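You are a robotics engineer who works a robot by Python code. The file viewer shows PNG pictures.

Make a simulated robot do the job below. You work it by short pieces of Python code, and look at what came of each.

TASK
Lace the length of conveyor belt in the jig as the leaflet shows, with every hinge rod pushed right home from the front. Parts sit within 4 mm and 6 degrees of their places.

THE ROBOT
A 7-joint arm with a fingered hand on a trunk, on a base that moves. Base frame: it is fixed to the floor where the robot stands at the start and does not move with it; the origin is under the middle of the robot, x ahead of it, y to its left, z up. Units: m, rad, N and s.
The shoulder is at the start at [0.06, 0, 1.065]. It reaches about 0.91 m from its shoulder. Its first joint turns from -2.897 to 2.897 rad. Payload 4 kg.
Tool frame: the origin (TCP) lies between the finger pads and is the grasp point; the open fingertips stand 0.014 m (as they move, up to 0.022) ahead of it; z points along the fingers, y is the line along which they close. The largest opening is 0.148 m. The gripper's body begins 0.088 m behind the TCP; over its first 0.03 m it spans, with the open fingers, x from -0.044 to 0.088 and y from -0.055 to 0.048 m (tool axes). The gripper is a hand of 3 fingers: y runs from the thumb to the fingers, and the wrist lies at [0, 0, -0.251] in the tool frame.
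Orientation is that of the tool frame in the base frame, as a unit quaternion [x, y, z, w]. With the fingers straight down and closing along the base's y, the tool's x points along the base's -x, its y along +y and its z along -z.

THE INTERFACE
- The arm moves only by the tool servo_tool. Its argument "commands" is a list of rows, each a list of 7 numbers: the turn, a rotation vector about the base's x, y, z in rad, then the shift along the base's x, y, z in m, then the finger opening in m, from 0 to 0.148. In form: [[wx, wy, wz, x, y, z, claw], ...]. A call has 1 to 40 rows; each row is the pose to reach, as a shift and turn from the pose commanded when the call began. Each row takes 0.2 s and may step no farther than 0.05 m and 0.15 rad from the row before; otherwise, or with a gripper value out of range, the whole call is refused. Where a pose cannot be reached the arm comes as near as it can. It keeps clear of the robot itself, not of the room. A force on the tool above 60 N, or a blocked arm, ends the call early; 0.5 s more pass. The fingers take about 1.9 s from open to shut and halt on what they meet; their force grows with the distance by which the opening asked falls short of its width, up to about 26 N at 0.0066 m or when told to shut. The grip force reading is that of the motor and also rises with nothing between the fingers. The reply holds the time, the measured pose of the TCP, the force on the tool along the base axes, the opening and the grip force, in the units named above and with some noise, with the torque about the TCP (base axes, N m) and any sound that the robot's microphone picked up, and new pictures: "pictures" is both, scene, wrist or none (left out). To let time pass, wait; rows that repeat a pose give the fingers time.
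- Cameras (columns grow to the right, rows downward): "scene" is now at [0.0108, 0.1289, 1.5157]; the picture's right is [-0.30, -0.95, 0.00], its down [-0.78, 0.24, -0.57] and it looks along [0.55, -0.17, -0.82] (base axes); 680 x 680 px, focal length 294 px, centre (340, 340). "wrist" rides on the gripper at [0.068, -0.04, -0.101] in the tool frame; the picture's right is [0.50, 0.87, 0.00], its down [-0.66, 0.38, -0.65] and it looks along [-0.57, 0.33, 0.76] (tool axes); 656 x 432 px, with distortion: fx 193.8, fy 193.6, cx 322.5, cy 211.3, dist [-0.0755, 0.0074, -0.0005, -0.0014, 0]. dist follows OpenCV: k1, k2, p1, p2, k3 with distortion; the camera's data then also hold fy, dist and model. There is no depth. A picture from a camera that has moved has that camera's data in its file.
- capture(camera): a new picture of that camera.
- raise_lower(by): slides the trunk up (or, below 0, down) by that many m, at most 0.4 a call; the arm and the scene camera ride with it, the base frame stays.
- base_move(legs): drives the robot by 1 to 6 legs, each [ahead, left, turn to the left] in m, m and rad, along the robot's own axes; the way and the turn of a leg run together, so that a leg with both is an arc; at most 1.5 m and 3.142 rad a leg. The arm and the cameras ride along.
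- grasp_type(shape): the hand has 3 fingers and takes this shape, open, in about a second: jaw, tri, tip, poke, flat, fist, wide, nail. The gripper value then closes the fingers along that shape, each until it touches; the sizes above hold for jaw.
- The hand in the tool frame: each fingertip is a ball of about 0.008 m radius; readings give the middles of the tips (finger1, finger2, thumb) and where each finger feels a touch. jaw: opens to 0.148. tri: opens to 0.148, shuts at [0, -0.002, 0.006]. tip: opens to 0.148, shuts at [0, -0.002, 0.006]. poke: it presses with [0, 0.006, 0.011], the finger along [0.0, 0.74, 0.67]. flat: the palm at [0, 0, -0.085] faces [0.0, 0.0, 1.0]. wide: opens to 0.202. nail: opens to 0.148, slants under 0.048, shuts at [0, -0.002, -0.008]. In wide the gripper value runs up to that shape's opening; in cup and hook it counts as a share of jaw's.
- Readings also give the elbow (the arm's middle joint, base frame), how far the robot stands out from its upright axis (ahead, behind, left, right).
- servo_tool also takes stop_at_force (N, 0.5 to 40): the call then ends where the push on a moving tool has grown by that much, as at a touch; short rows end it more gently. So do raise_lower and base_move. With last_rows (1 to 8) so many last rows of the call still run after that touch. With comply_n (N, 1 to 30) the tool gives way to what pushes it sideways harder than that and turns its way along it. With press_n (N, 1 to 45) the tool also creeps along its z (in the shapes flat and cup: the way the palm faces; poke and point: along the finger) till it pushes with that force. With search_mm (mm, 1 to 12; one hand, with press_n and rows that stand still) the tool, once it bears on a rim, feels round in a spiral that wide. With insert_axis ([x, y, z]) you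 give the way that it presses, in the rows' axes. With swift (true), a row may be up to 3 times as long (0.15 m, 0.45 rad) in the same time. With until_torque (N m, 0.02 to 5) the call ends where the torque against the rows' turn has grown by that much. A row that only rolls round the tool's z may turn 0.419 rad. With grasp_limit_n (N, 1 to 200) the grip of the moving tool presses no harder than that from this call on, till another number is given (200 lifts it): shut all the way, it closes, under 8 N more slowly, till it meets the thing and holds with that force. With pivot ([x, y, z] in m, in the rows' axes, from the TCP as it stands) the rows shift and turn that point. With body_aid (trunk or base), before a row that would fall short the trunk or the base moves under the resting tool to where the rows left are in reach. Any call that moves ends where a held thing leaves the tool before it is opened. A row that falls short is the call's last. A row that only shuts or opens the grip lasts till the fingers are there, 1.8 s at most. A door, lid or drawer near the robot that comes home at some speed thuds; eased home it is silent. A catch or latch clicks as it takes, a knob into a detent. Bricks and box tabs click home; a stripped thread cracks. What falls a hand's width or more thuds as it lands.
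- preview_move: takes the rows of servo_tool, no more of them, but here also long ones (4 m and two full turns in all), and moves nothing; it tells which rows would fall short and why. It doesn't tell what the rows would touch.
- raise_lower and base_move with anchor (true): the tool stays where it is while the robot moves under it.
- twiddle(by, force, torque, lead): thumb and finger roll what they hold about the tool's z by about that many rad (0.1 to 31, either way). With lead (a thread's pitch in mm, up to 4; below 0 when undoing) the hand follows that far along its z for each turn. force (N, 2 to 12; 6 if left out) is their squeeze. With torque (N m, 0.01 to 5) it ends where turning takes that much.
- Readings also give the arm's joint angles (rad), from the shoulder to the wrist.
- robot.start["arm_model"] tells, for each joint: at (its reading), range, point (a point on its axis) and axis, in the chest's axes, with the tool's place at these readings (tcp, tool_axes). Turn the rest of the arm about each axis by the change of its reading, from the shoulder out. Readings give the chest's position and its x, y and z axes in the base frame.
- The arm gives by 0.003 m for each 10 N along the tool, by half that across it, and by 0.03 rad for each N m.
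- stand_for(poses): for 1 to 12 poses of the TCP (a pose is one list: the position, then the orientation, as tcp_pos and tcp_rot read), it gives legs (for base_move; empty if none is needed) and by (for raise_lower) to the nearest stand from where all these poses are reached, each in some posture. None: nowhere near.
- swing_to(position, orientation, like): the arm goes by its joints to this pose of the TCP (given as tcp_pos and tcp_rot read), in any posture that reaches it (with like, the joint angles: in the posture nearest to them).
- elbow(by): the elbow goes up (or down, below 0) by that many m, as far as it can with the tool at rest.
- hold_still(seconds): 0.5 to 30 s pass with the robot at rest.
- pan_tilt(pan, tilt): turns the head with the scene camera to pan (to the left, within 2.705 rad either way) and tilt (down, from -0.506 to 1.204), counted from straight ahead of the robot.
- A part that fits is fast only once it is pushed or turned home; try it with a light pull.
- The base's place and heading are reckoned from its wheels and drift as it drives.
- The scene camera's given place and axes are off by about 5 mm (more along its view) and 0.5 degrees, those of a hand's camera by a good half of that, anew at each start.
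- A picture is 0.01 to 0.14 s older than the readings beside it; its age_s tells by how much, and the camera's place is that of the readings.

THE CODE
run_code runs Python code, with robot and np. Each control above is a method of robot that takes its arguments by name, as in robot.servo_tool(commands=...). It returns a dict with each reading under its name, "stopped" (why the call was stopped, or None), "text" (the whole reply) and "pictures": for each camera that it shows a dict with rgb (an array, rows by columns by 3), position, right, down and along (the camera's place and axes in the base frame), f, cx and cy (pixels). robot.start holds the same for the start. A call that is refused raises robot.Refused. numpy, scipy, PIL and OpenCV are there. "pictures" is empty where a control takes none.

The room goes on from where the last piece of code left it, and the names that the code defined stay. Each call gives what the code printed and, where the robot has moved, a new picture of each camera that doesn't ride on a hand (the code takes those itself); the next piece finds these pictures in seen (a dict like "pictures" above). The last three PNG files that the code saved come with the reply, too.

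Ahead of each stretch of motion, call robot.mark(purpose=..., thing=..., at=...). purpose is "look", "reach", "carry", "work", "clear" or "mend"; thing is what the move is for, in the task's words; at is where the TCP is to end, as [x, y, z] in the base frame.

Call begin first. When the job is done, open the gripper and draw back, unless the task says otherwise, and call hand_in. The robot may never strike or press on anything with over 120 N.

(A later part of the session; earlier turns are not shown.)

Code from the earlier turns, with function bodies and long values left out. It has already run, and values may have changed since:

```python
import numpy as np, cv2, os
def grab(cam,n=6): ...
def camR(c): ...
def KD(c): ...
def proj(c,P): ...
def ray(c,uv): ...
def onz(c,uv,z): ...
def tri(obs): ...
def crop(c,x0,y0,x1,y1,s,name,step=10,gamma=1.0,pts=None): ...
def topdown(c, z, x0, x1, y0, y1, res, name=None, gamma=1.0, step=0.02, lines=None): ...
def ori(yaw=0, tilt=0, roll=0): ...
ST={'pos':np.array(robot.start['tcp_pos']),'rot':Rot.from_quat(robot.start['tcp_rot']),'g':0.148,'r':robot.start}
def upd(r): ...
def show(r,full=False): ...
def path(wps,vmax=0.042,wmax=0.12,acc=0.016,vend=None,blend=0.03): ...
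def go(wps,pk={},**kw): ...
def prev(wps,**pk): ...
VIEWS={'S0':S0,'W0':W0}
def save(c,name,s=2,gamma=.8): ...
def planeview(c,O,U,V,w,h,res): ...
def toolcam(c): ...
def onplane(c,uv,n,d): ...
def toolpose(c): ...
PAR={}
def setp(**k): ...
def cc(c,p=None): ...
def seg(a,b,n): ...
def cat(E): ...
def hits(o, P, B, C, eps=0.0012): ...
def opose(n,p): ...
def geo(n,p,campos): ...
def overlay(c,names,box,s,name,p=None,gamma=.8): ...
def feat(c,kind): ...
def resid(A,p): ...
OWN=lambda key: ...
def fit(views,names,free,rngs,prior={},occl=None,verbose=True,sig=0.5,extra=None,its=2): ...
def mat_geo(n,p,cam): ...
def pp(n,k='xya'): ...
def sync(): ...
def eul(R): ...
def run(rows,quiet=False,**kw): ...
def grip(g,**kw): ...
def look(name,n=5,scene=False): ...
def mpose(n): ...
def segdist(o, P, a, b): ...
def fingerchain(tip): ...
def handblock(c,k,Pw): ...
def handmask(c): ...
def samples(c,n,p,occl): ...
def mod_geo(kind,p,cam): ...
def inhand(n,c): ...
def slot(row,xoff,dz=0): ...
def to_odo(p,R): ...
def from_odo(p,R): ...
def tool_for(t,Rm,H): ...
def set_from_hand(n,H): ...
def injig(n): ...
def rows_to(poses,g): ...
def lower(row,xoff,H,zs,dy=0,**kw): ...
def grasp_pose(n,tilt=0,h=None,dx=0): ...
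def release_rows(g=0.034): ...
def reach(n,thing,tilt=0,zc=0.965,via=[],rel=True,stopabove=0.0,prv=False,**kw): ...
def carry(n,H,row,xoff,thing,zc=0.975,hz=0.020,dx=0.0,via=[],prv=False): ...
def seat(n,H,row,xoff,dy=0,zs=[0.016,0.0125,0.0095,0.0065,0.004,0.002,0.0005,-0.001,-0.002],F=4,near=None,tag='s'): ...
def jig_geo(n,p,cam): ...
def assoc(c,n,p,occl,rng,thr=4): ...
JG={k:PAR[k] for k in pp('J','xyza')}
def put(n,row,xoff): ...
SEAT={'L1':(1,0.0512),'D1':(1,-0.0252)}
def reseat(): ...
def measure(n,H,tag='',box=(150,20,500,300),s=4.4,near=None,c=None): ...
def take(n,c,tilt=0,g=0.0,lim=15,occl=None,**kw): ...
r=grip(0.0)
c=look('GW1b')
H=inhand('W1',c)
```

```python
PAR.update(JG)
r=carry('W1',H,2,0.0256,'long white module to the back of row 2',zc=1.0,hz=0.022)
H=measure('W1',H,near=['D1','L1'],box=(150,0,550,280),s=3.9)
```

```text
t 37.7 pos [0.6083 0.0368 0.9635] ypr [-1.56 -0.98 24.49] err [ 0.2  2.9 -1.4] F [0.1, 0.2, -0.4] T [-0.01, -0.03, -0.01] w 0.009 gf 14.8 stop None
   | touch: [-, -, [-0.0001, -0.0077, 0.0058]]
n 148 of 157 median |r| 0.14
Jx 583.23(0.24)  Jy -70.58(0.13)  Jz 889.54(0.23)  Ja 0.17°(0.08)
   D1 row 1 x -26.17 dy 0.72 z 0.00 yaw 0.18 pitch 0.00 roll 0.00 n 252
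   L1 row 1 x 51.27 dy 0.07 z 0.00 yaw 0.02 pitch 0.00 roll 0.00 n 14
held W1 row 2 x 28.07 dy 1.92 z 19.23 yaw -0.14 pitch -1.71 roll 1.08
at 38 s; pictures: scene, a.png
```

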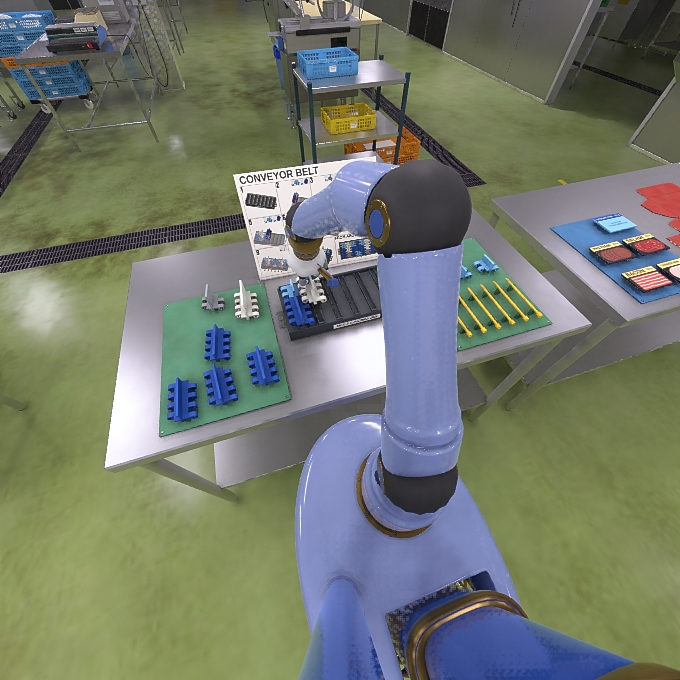

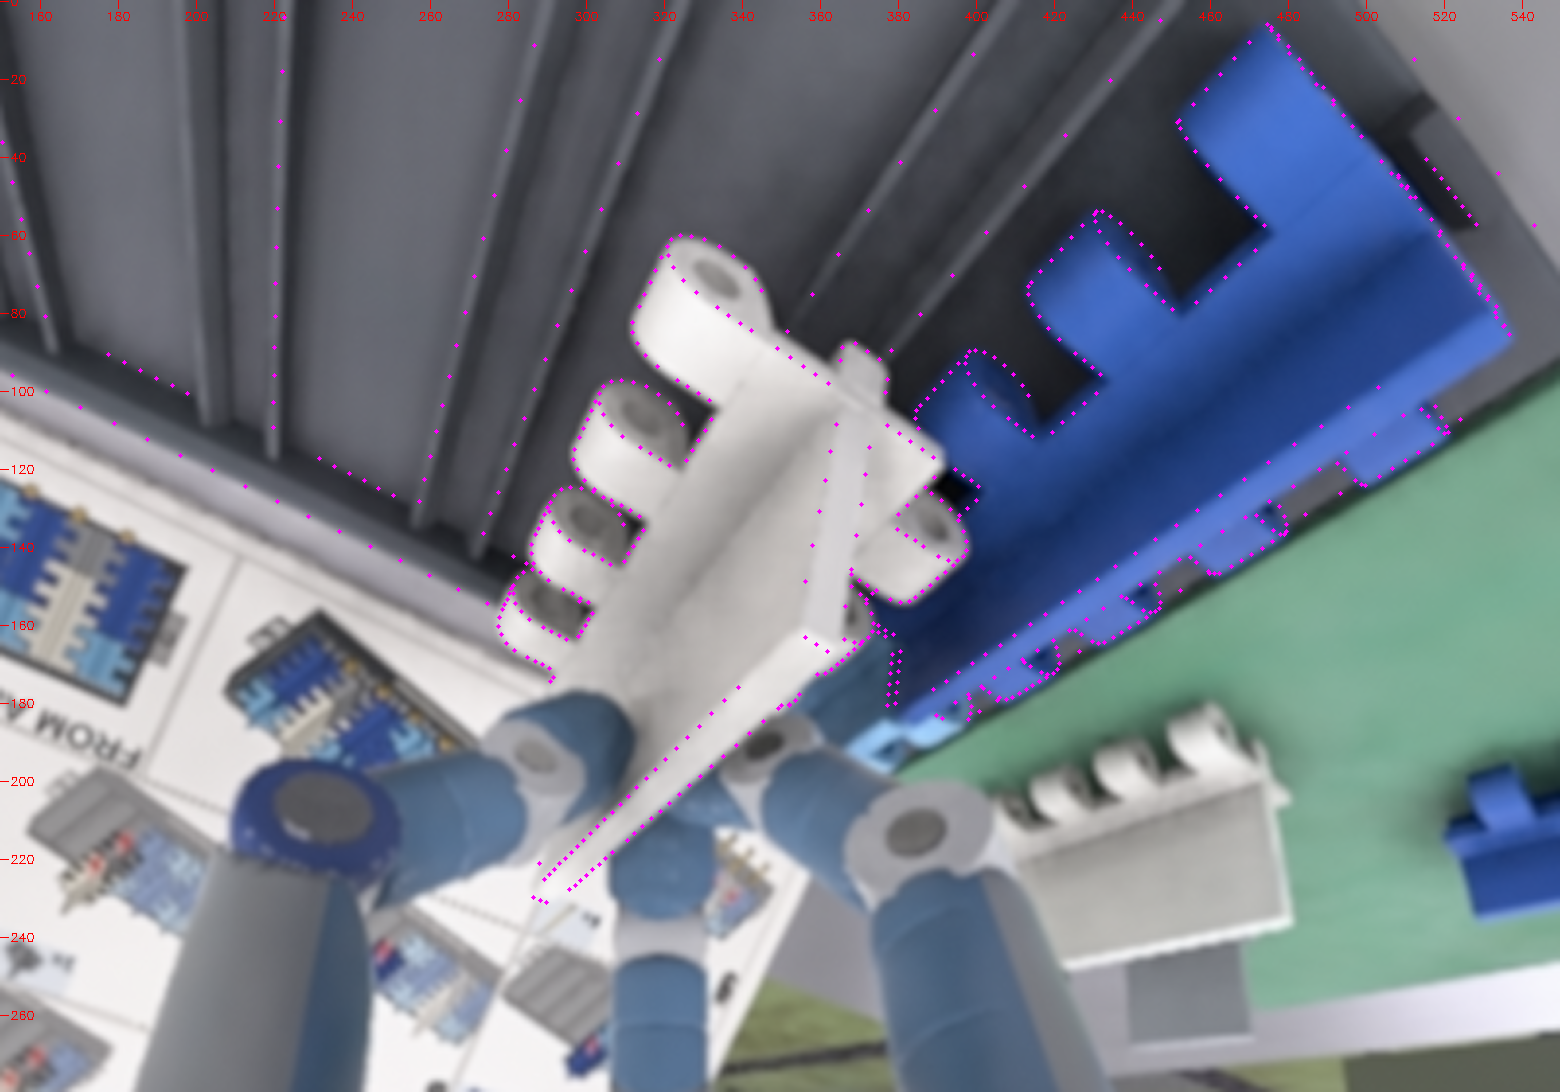

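```python
def seat(n,H,row,xoff,dy=0,zs=[0.019,0.0175,0.0155,0.013,0.010,0.007,0.004,0.002,0.0005,-0.001,-0.002],F=4,near=None,tag='s',**kw):
    robot.mark(purpose='carry',thing='module into its slot',at=tool_for(*slot(row,xoff,0),H)[0].tolist())
    r=lower(row,xoff,H,zs,dy=dy,stop_at_force=F)
    return measure(n,H,tag,near=near,**kw)
SEAT['D1']=(1,-0.0260)
H=seat('W1',H,2,0.0252,dy=0.0001,near=['D1','L1'],box=(150,0,550,280),s=3.9)
```

```text
t 40.5 pos [0.6058 0.0354 0.9451] ypr [-1.68 -1.94 22.9 ] err [0. 0. 0.] F [1.6, -0.8, 1.9] T [0.02, 0.0, 0.0] w 0.0091 gf 15.0 stop stopped in row 11: the force on the tool changed by as much as was asked; the commanded pose now lies on the row's line, as far along as the tool got
   | touch: [-, -, [0.0, -0.0081, 0.0047]]
   | stopped in row 11: the force on the tool changed by as much as was asked; the commanded pose now lies on the row's line, as far along as the tool got
n 143 of 145 median |r| 0.20
Jx 582.73(0.28)  Jy -70.95(0.13)  Jz 888.89(0.24)  Ja 0.05°(0.09)
   D1 row 1 x -26.45 dy 0.93 z 0.00 yaw 0.05 pitch 0.00 roll 0.00 n 218
   L1 row 1 x 51.14 dy 0.37 z 0.00 yaw 0.04 pitch 0.00 roll 0.00 n 18
held W1 row 2 x 24.80 dy -0.04 z 1.32 yaw -0.14 pitch -0.48 roll -0.10
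at 40 s; pictures: scene, a.png
```

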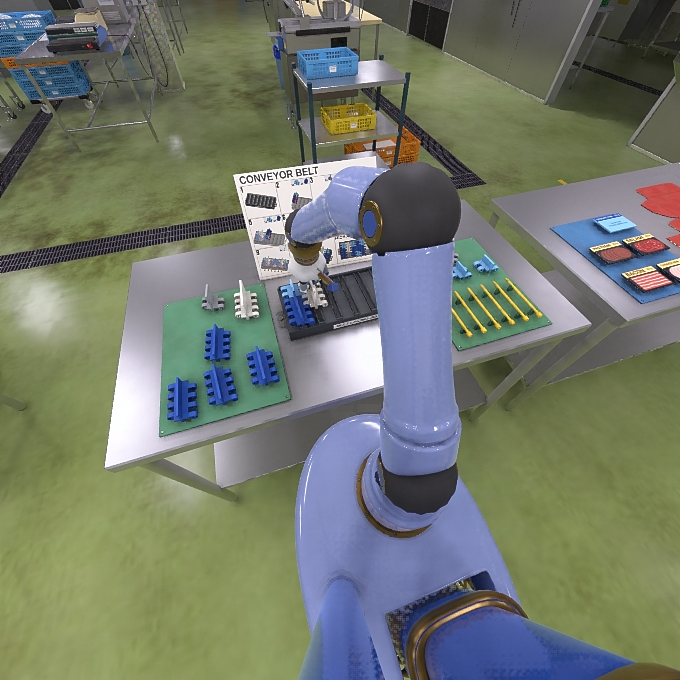

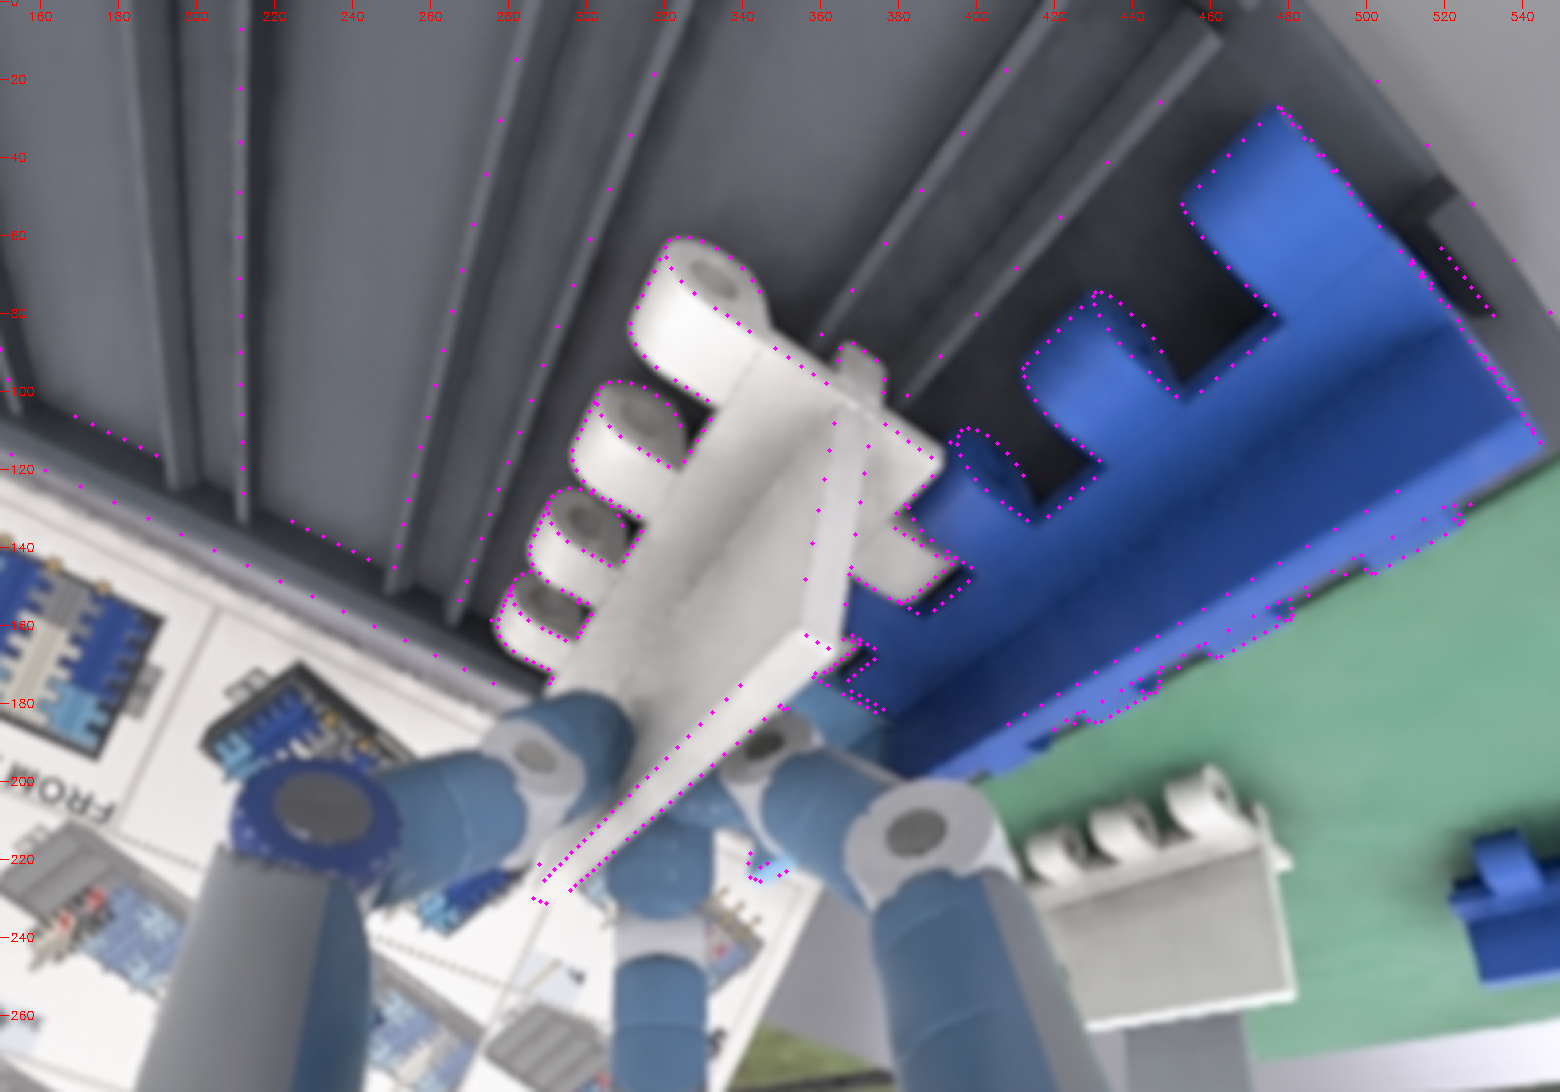

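```python
def put(n,row,xoff):
    t,R=slot(row,xoff,0.001); setp(**{n+'x':t[0],n+'y':t[1],n+'z':t[2]-PAR['zm'],n+'a':PAR['Ja'],n+'r':0.,n+'p':0.})
SEAT['W1']=(2,0.0250); PAR.update(JG); reseat()
b=dict(PAR); fit([VIEWS['W8']],['G1'],pp('G1','xyza'),[6,4,3,2,1.5],occl=['G1'],prior={'G1z':(0.0025,0.001)}); print([PAR[k]-b[k] for k in pp('G1','xyza')])
reach('G1','',tilt=20,prv=True,zc=0.985)
r=reach('G1','short grey module for row 2',tilt=20,zc=0.985)
c=look('W9',scene=True); overlay(c,['W2','G1'],(150,0,500,340),3,'a.png')
overlay(VIEWS['SW9'],['L1','D1','W1'],(265,250,345,345),10,'b.png')
```

```text
n 186 of 194 median |r| 0.26
G1x 696.35(0.64)  G1y 317.19(0.35)  G1z 2.36(0.44)  G1a -6.72°(0.45)
[np.float64(0.002424501560863934), np.float64(-0.0017974765381829627), np.float64(0.002362013995016233), np.float64(-0.009978966661711802)]
14 every row is in reach
fingertips at the last pose, as now bent (base frame): [[0.692, 0.323, 0.91], [0.703, 0.322, 0.914], [0.695, 0.306, 0.911]]
t 45.3 pos [0.6951 0.3198 0.9148] ypr [-6.43 -0.29 19.84] err [ 0.5 -0.1  1.6] F [-0.2, -1.3, 0.6] T [0.01, -0.02, -0.03] w 0.0397 gf 0.1 stop None
miss [ 0.5 -0.1  1.6] [ 0.29 -0.29 -0.16]
at 45 s; pictures: scene, a.png, b.png
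```

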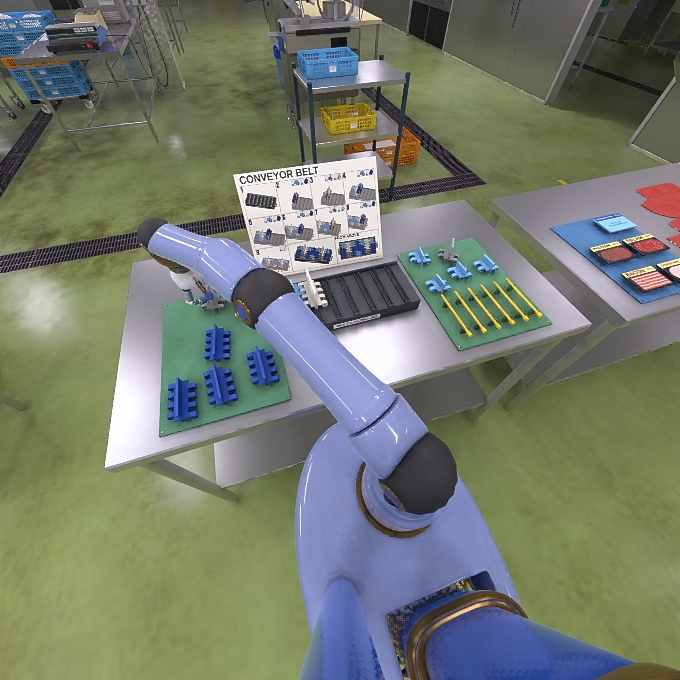

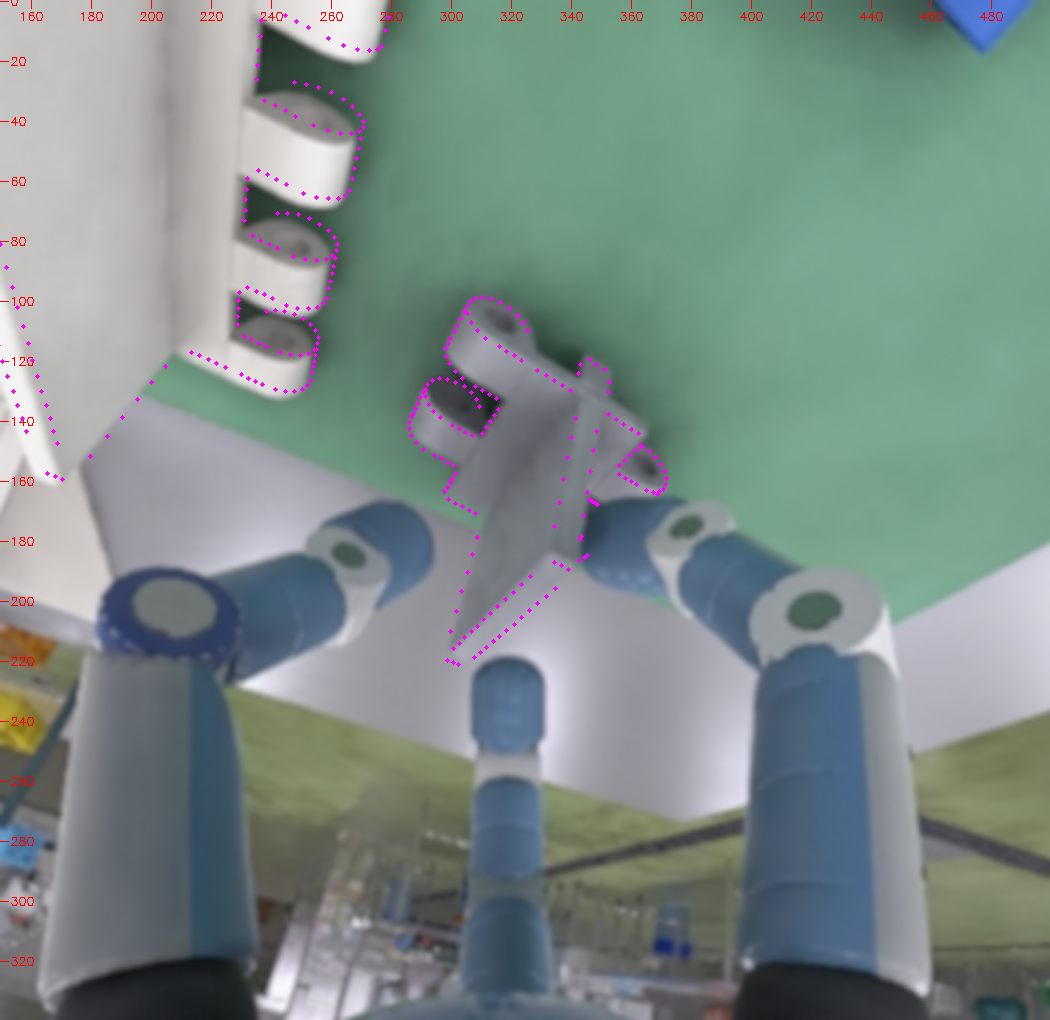

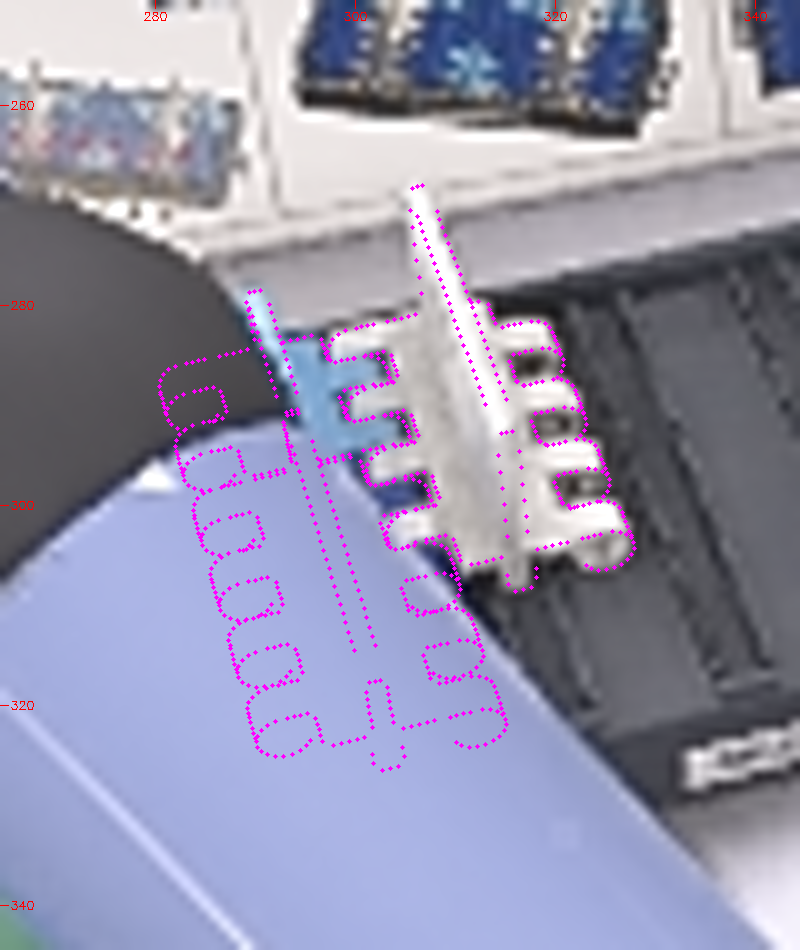

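```python
def take(n,c,tilt=0,g=0.0,lim=15,occl=None,**kw):
    b=dict(PAR)
    fit([c],[n],pp(n,'xyza'),[7,5,4,3,2,1.5],occl=occl or [n],verbose=False,prior={n+'z':(PAR[n+'z'],0.002)})
    print('moved',[round(float(PAR[k]-b[k])*1e3,2) for k in pp(n,'xyz')],np.degrees(PAR[n+'a']-b[n+'a']))
    p,R=grasp_pose(n,tilt,**kw); d=p-ST['pos']; print('corr',np.round(d*1e3,1),np.round(eul(R)-eul(ST['rot']),2))
    assert np.linalg.norm(d)<0.008 and abs(eul(R)[0]-eul(ST['rot'])[0])<7
    robot.mark(purpose='reach',thing='module: close on its rib',at=p.tolist())
    a=rows_to([(p,R)],0.030)[0]; b=a[:6]+[g]
    r=run([a,b],grasp_limit_n=lim)
    if r['grasp_force']<0.8*lim: r=grip(g)
    print(r['fingertips'])
    c=look('G'+n); fit([c],[n],pp(n,'xyzarp'),[4,3,2,1.5],occl=[n]); H=inhand(n,c)
    e=(ori(0,tilt)*H[1]).as_euler('ZYX',degrees=True)
    print('H',H[0],e); overlay(c,[n],(220,40,440,300),3,'b.png')
    assert r['grasp_force']>0.7*lim and np.abs(e).max()<7
    return H
H=take('G1',VIEWS['W9'],tilt=20)
PAR.update(JG)
r=carry('G1',H,2,-0.0512,'short grey module to the front of row 2',zc=1.0,hz=0.022,dx=-0.004,via=[((0.535,0.13,1.0),None)])
H=measure('G1',H,near=['D1','W1'],box=(150,0,550,280),s=3.9)
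```

```text
moved [-0.85, 0.27, -0.81] 0.8303429558657841
corr [-1.4  0.4 -2.4] [0.54 0.29 0.16]
t 47.0 pos [0.6934 0.3198 0.913 ] ypr [-5.89  0.19 19.8 ] err [ 0.2 -0.4  2.1] F [-0.7, 0.0, 0.4] T [0.01, 0.0, -0.02] w 0.0079 gf 0.8 stop None
   | touch: [[0.0087, -0.0005, 0.0062], -, [0.0004, -0.0068, 0.0066]]
t 47.7 pos [0.6935 0.3197 0.9128] ypr [-5.89  0.18 19.8 ] err [ 0.3 -0.6  1.9] F [0.6, -0.9, 0.3] T [-0.02, 0.01, 0.0] w 0.0071 gf 15.7 stop None
   | mean force: [-0.15, -0.03, -0.19]
   | touch: [[0.0023, 0.0009, 0.0044], -, [0.0007, -0.0069, 0.0052]]
[[0.0034, 0.0038, 0.0044], [-0.0063, 0.0052, 0.004], [-0.0001, -0.0121, 0.0067]]
n 153 of 180 median |r| 0.42
G1x 696.66(0.89)  G1y 317.61(0.28)  G1z 4.26(0.86)  G1a -4.04°(0.55)  G1r 2.13°(0.39)  G1p -2.72°(1.10)
H [ 0.015  -0.0019  0.0515] [ 1.8664 -2.9136  1.9474]
t 51.2 pos [0.5268 0.0357 0.9627] ypr [-1.86 -1.82 17.59] err [0.1 0.5 1.3] F [-0.5, -0.3, -1.0] T [0.02, 0.0, 0.01] w 0.0065 gf 15.2 stop None
   | touch: [[0.0027, 0.0004, 0.0057], -, [0.0003, -0.007, 0.0045]]
n 216 of 224 median |r| 0.34
Jx 582.94(0.30)  Jy -69.58(0.23)  Jz 889.38(0.29)  Ja 0.14°(0.11)
   D1 row 1 x -25.69 dy 0.35 z 1.00 yaw 0.13 pitch 0.00 roll 0.00 n 75
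   W1 row 2 x 25.80 dy 0.17 z 1.00 yaw -0.02 pitch 0.00 roll 0.00 n 84
held G1 row 2 x -52.93 dy -0.14 z 18.71 yaw 2.27 pitch -0.24 roll 0.30
at 51 s; pictures: scene, b.png, a.png
```

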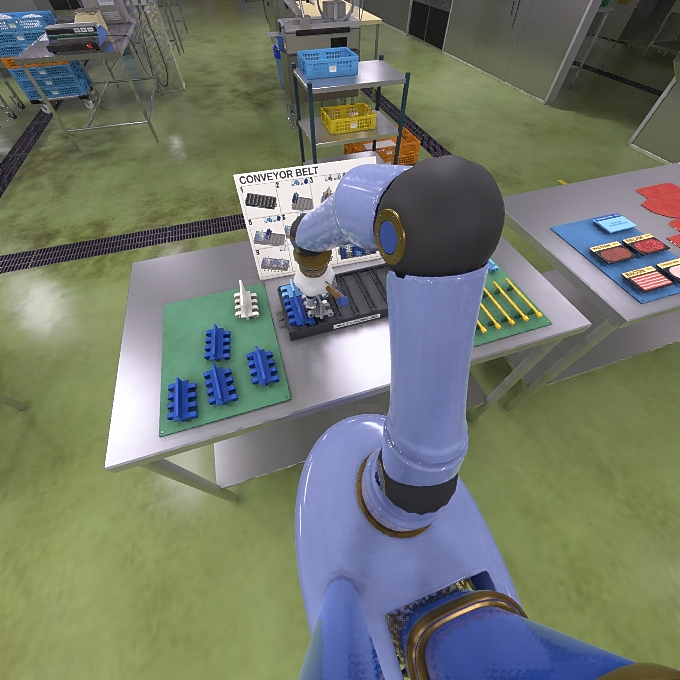

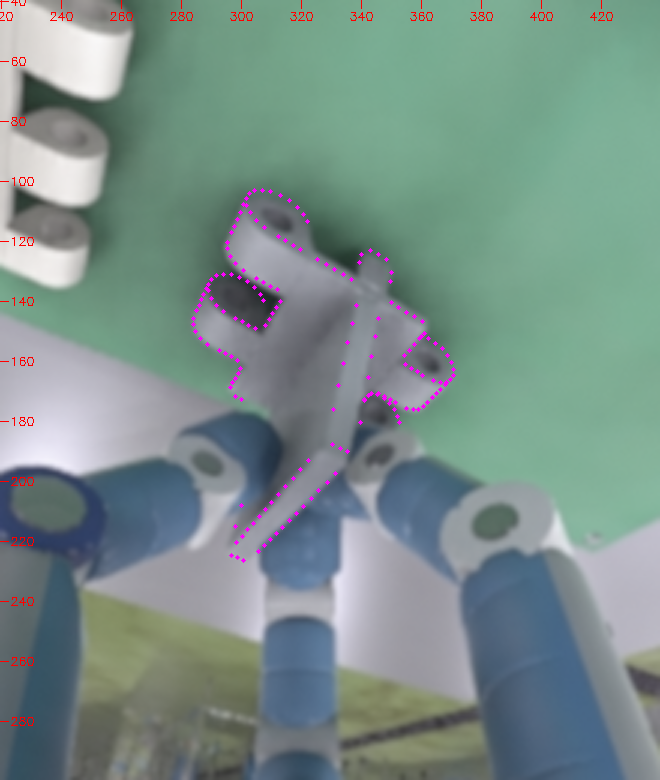

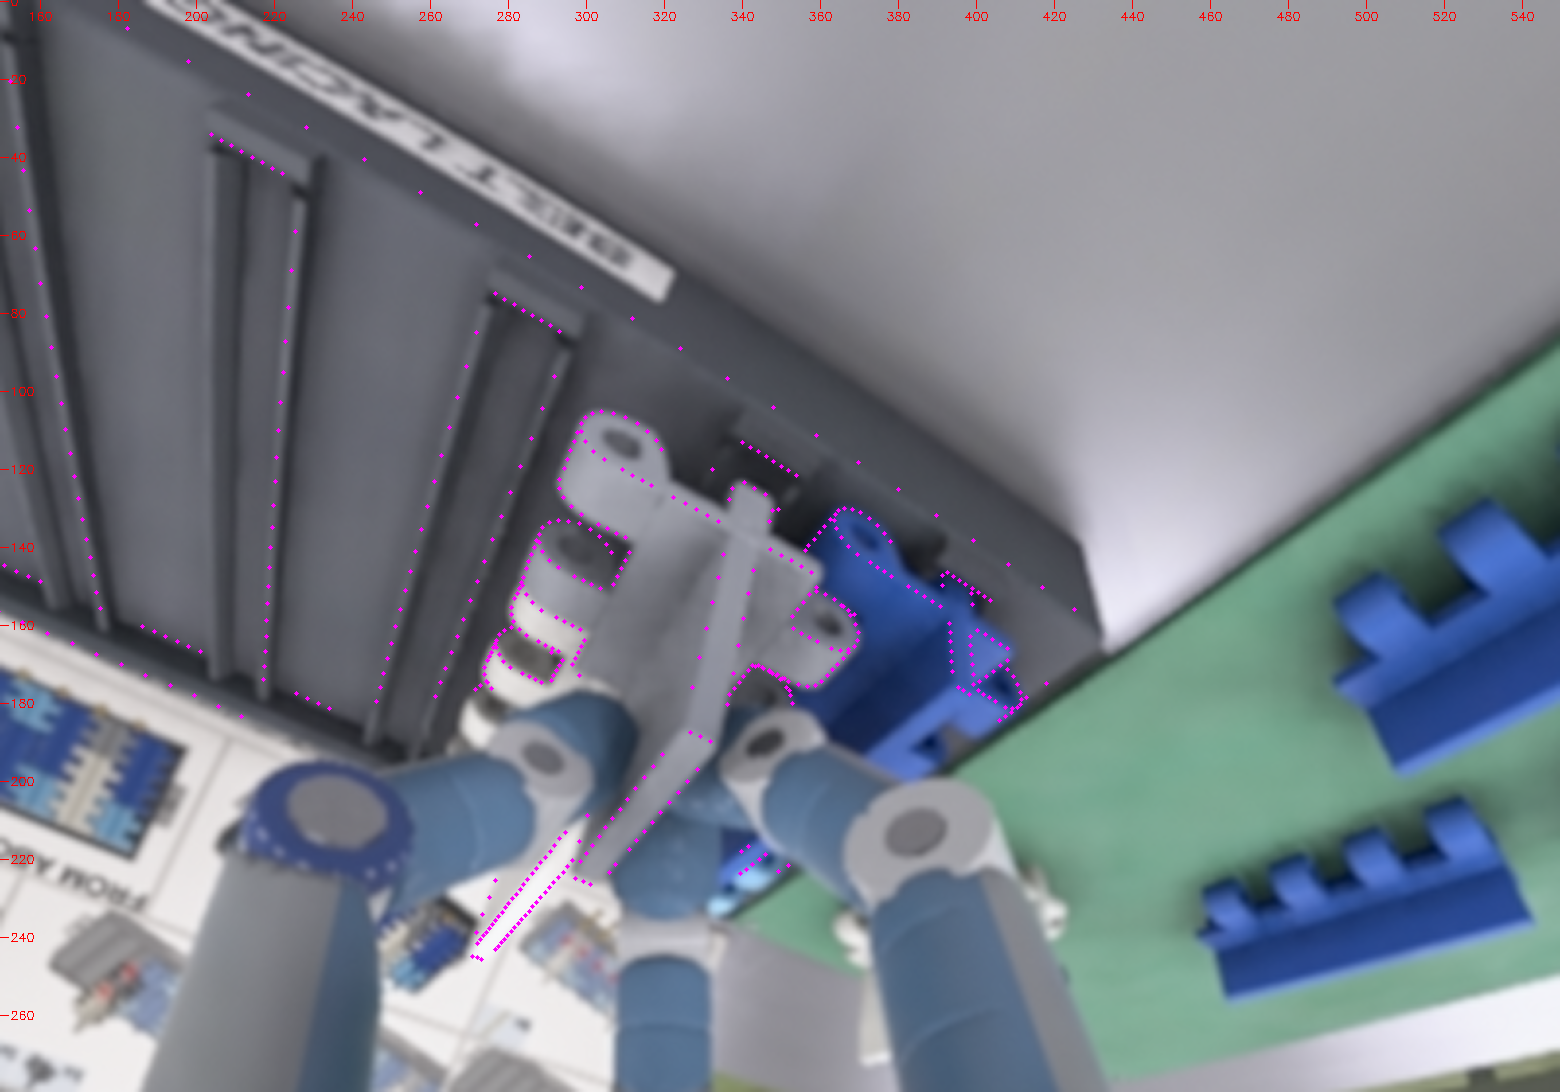

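```python
ZS=[0.0195,0.018,0.016,0.0135,0.0105,0.0075,0.005,0.003,0.0012,-0.0003,-0.0015]
H=seat('G1',H,2,-0.0511,dy=0.0,zs=ZS,near=['D1','W1'],box=(200,40,480,260),s=5.5)
```

```text
t 54.1 pos [0.5293 0.034  0.9446] ypr [-4.15 -2.35 17.43] err [0. 0. 0.] F [-0.3, -0.9, 1.5] T [0.0, -0.03, 0.03] w 0.0064 gf 14.7 stop stopped in row 11: the force on the tool changed by as much as was asked; the commanded pose now lies on the row's line, as far along as the tool got
   | touch: [[0.0028, 0.0009, 0.0063], -, [0.0004, -0.0082, 0.0052]]
   | stopped in row 11: the force on the tool changed by as much as was asked; the commanded pose now lies on the row's line, as far along as the tool got
n 205 of 211 median |r| 0.31
Jx 582.09(0.29)  Jy -72.32(0.24)  Jz 889.57(0.26)  Ja 0.11°(0.11)
   D1 row 1 x -25.84 dy -0.09 z 1.00 yaw 0.19 pitch 0.00 roll 0.00 n 86
   W1 row 2 x 25.43 dy -0.13 z 1.00 yaw 0.02 pitch 0.00 roll 0.00 n 85
held G1 row 2 x -49.68 dy -0.07 z 0.79 yaw 0.81 pitch -0.82 roll -0.13
at 54 s; pictures: scene, a.png
```

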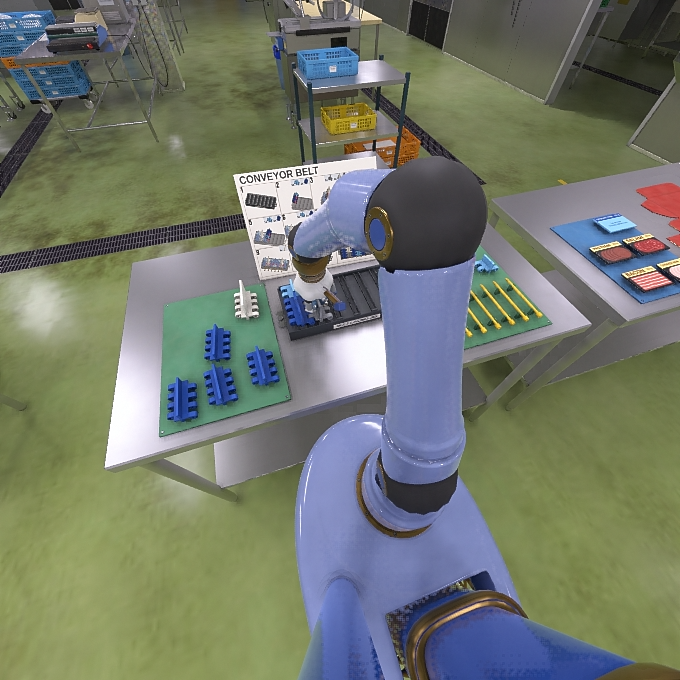

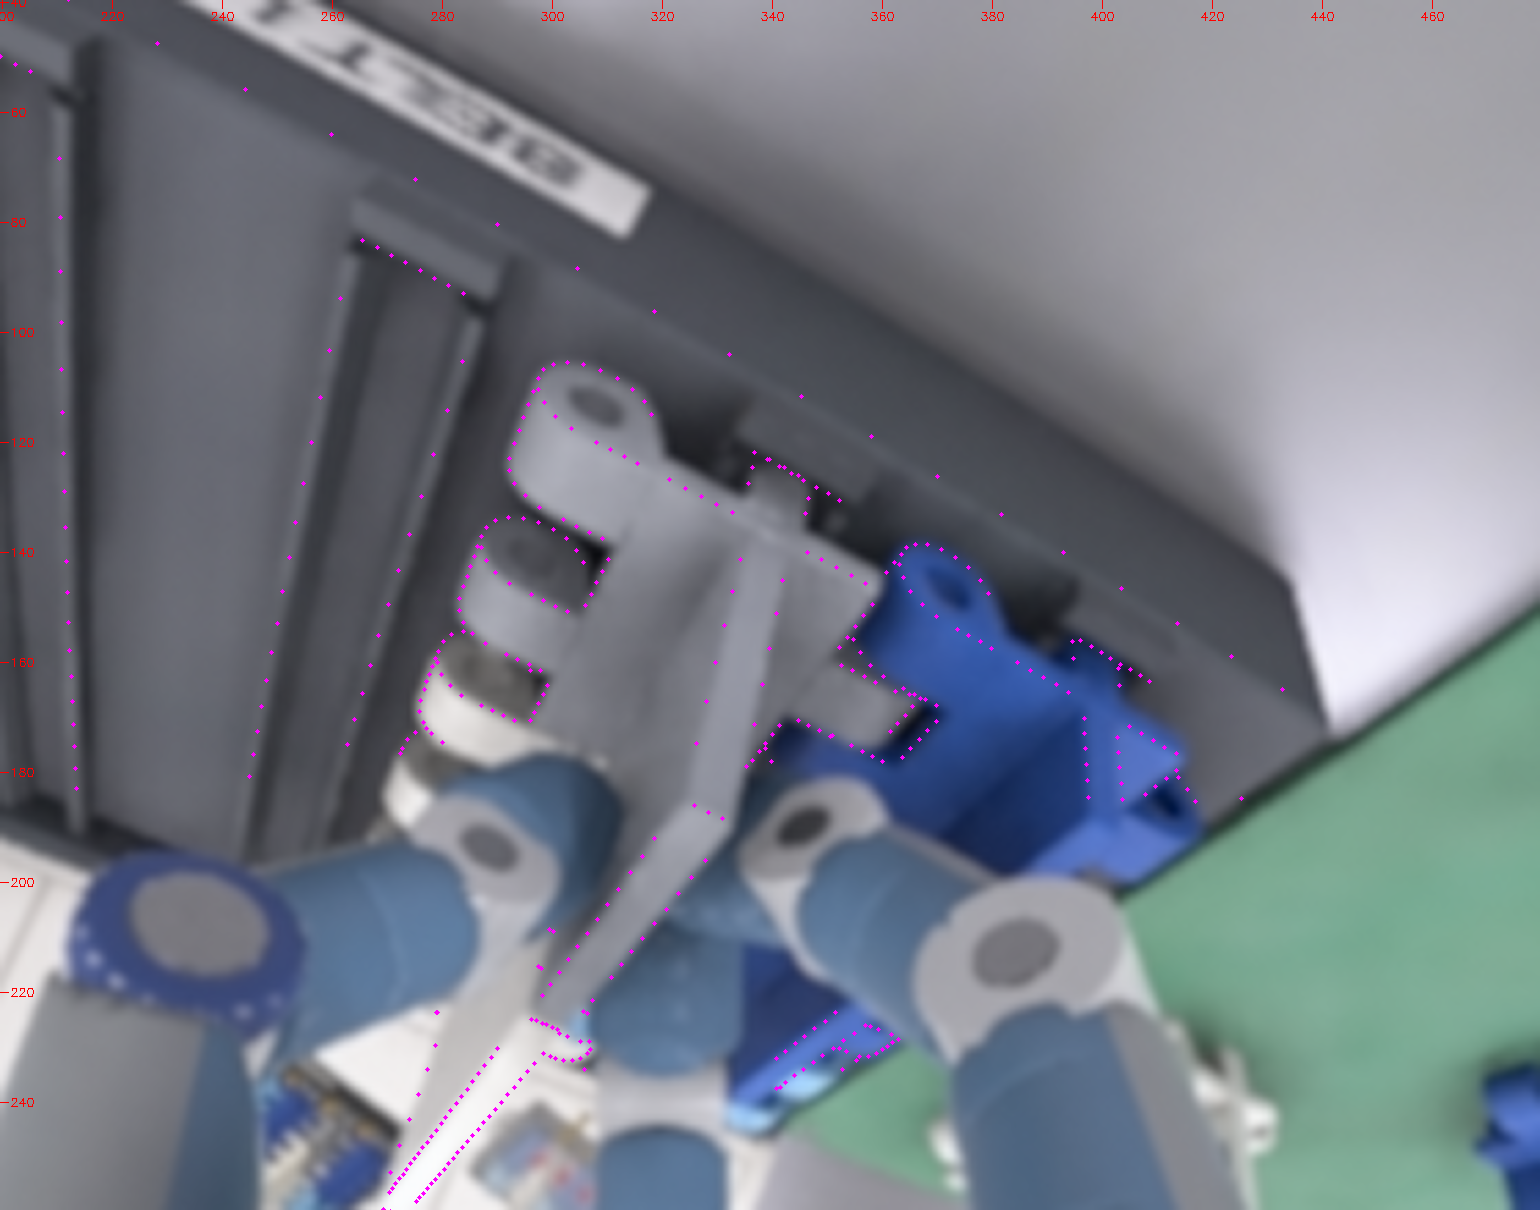

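```python
SEAT['G1']=(2,-0.0505); PAR.update(JG); reseat()
r=reach('L3','short light-blue module for row 3',tilt=0,zc=0.975)
c=look('W10',scene=True); overlay(c,['L3','L4','L2','L5','G2'],(0,0,656,340),2.4,'a.png')
overlay(VIEWS['SW10'],list(SEAT),(265,250,345,345),10,'b.png')
```

```text
t 59.3 pos [ 0.5573 -0.3535  0.8893] ypr [ 2.54  0.28 -0.47] err [0.9 2.2 0.5] F [0.4, 0.5, -0.8] T [0.01, 0.02, 0.01] w 0.0392 gf 0.0 stop None
miss [0.9 2.2 0.5] [ 0.17  0.28 -0.47]
at 59 s; pictures: scene, a.png, b.png
```

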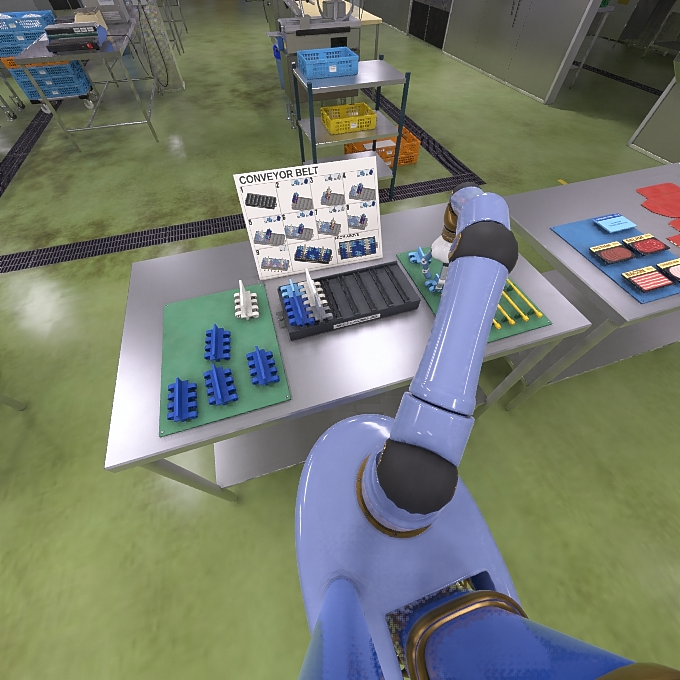

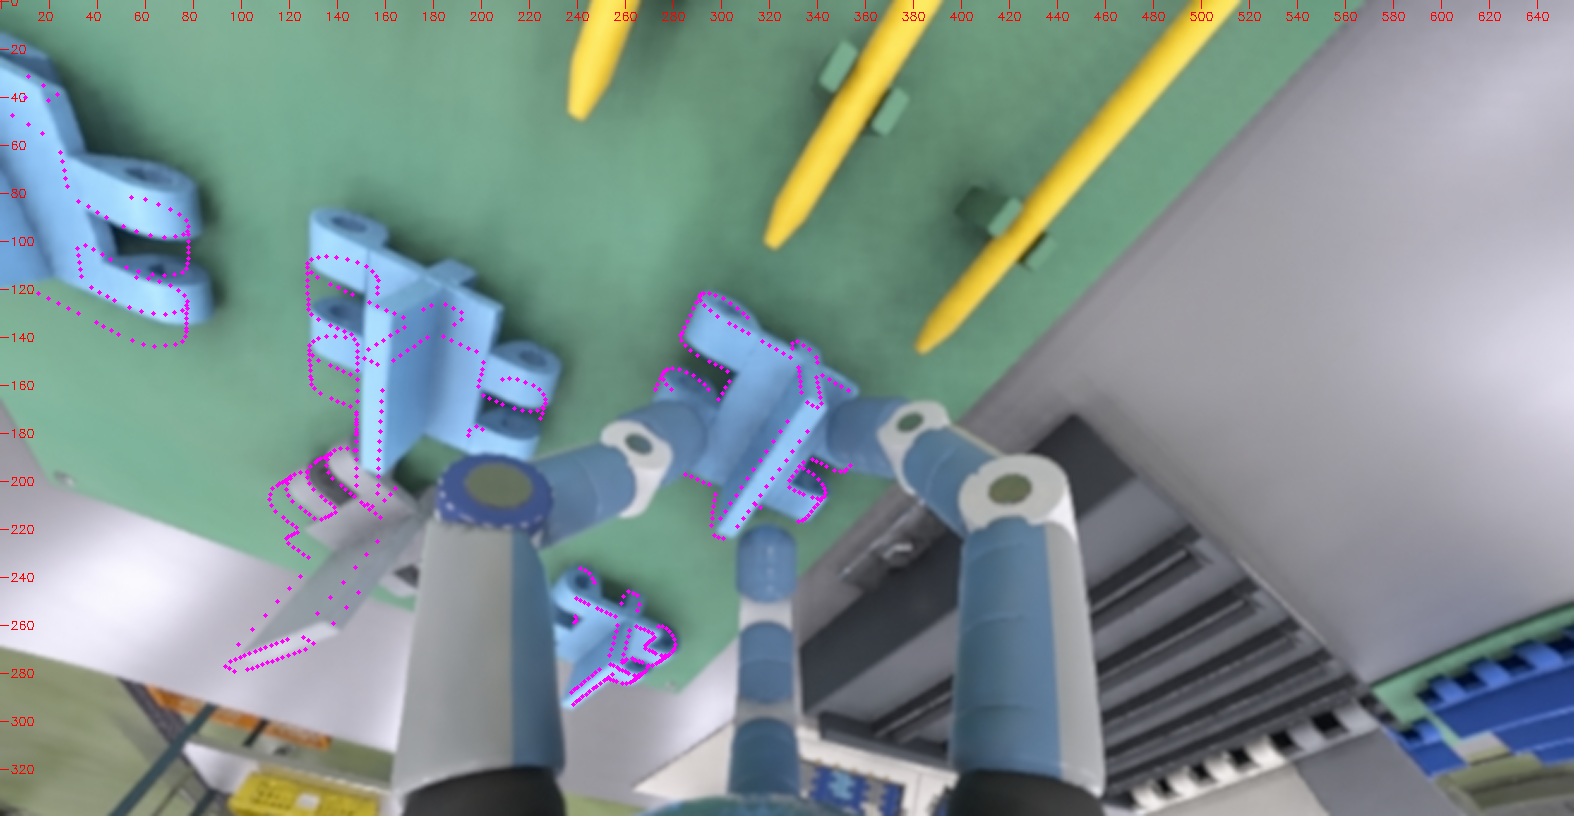

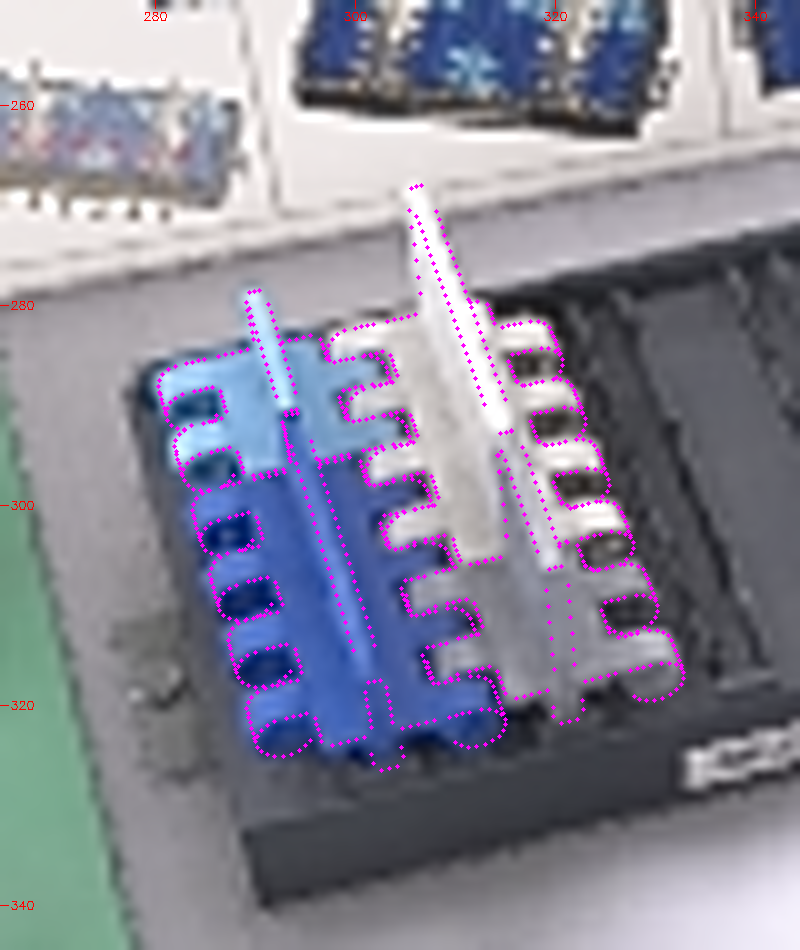

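```python
W10=VIEWS['W10']
PAR['L4x']-=0.013; PAR['L5x']-=0.012
for n in ['L4','L5','G2','L2']:
    fit([W10],[n],pp(n,'xya'),[8,6,4,3,2,1.5],occl=['L3','L4','L5','G2','L2'])
overlay(W10,['L3','L4','L2','L5','G2'],(0,0,330,320),3,'c.png')
H=take('L3',W10,tilt=0)
PAR.update(JG)
r=carry('L3',H,3,0.0505,'short light-blue module to the back of row 3',zc=0.975,hz=0.022)
H=measure('L3',H,near=['W1','G1'],box=(150,0,550,280),s=3.9)
os.utime('c.png')
```

```text
n 180 of 187 median |r| 0.23
L4x 586.74(0.15)  L4y -450.23(0.12)  L4a 1.55°(0.31)
n 90 of 91 median |r| 0.13
L5x 588.74(0.27)  L5y -549.19(0.20)  L5a 1.37°(0.60)
n 62 of 117 median |r| 0.26
G2x 682.35(0.62)  G2y -464.62(0.59)  G2a -32.89°(1.26)
n 123 of 128 median |r| 0.22
L2x 691.88(0.45)  L2y -360.51(0.29)  L2a -9.09°(0.85)
moved [-1.4, 0.9, 0.06] 0.5717574686767075
corr [-2.3 -1.3 -0.5] [ 0.4  -0.28  0.47]
t 61.1 pos [ 0.5548 -0.3558  0.8884] ypr [ 3.05 -0.06  0.27] err [0.6 1.  0.1] F [-0.3, 0.8, -1.1] T [-0.03, -0.01, -0.01] w 0.008 gf 7.7 stop None
   | touch: [-, [-0.0069, -0.0017, 0.0065], [0.0, -0.0077, 0.0063]]
t 61.4 pos [ 0.5548 -0.3558  0.8884] ypr [ 3.04 -0.06  0.27] err [0.6 1.  0.1] F [-0.4, -0.1, 0.5] T [0.04, 0.0, -0.02] w 0.0079 gf 14.7 stop None
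   | mean force: [-0.04, -0.06, 0.08]
   | touch: [-, [-0.0034, 0.001, 0.0045], [-0.0004, -0.0083, 0.0056]]
[[0.0057, 0.0042, 0.0043], [-0.005, 0.0047, 0.0049], [0.0005, -0.0136, 0.0055]]
n 94 of 124 median |r| 0.49
L3x 556.26(0.75)  L3y -361.43(0.53)  L3z -1.42(1.32)  L3a 0.42°(0.80)  L3r -10.78°(1.46)  L3p -0.69°(1.36)
H [-0.001  -0.0056  0.0348] [ -2.6224  -0.4136 -10.7342]
Traceback (most recent call last):
  File "code39", line 6, in <module>
    H=take('L3',W10,tilt=0)
  File "code36", line 15, in take
    assert r['grasp_force']>0.7*lim and np.abs(e).max()<7
           ^^^^^^^^^^^^^^^^^^^^^^^^^^^^^^^^^^^^^^^^^^^^^^
AssertionError
at 61 s; pictures: scene, c.png, b.png
```

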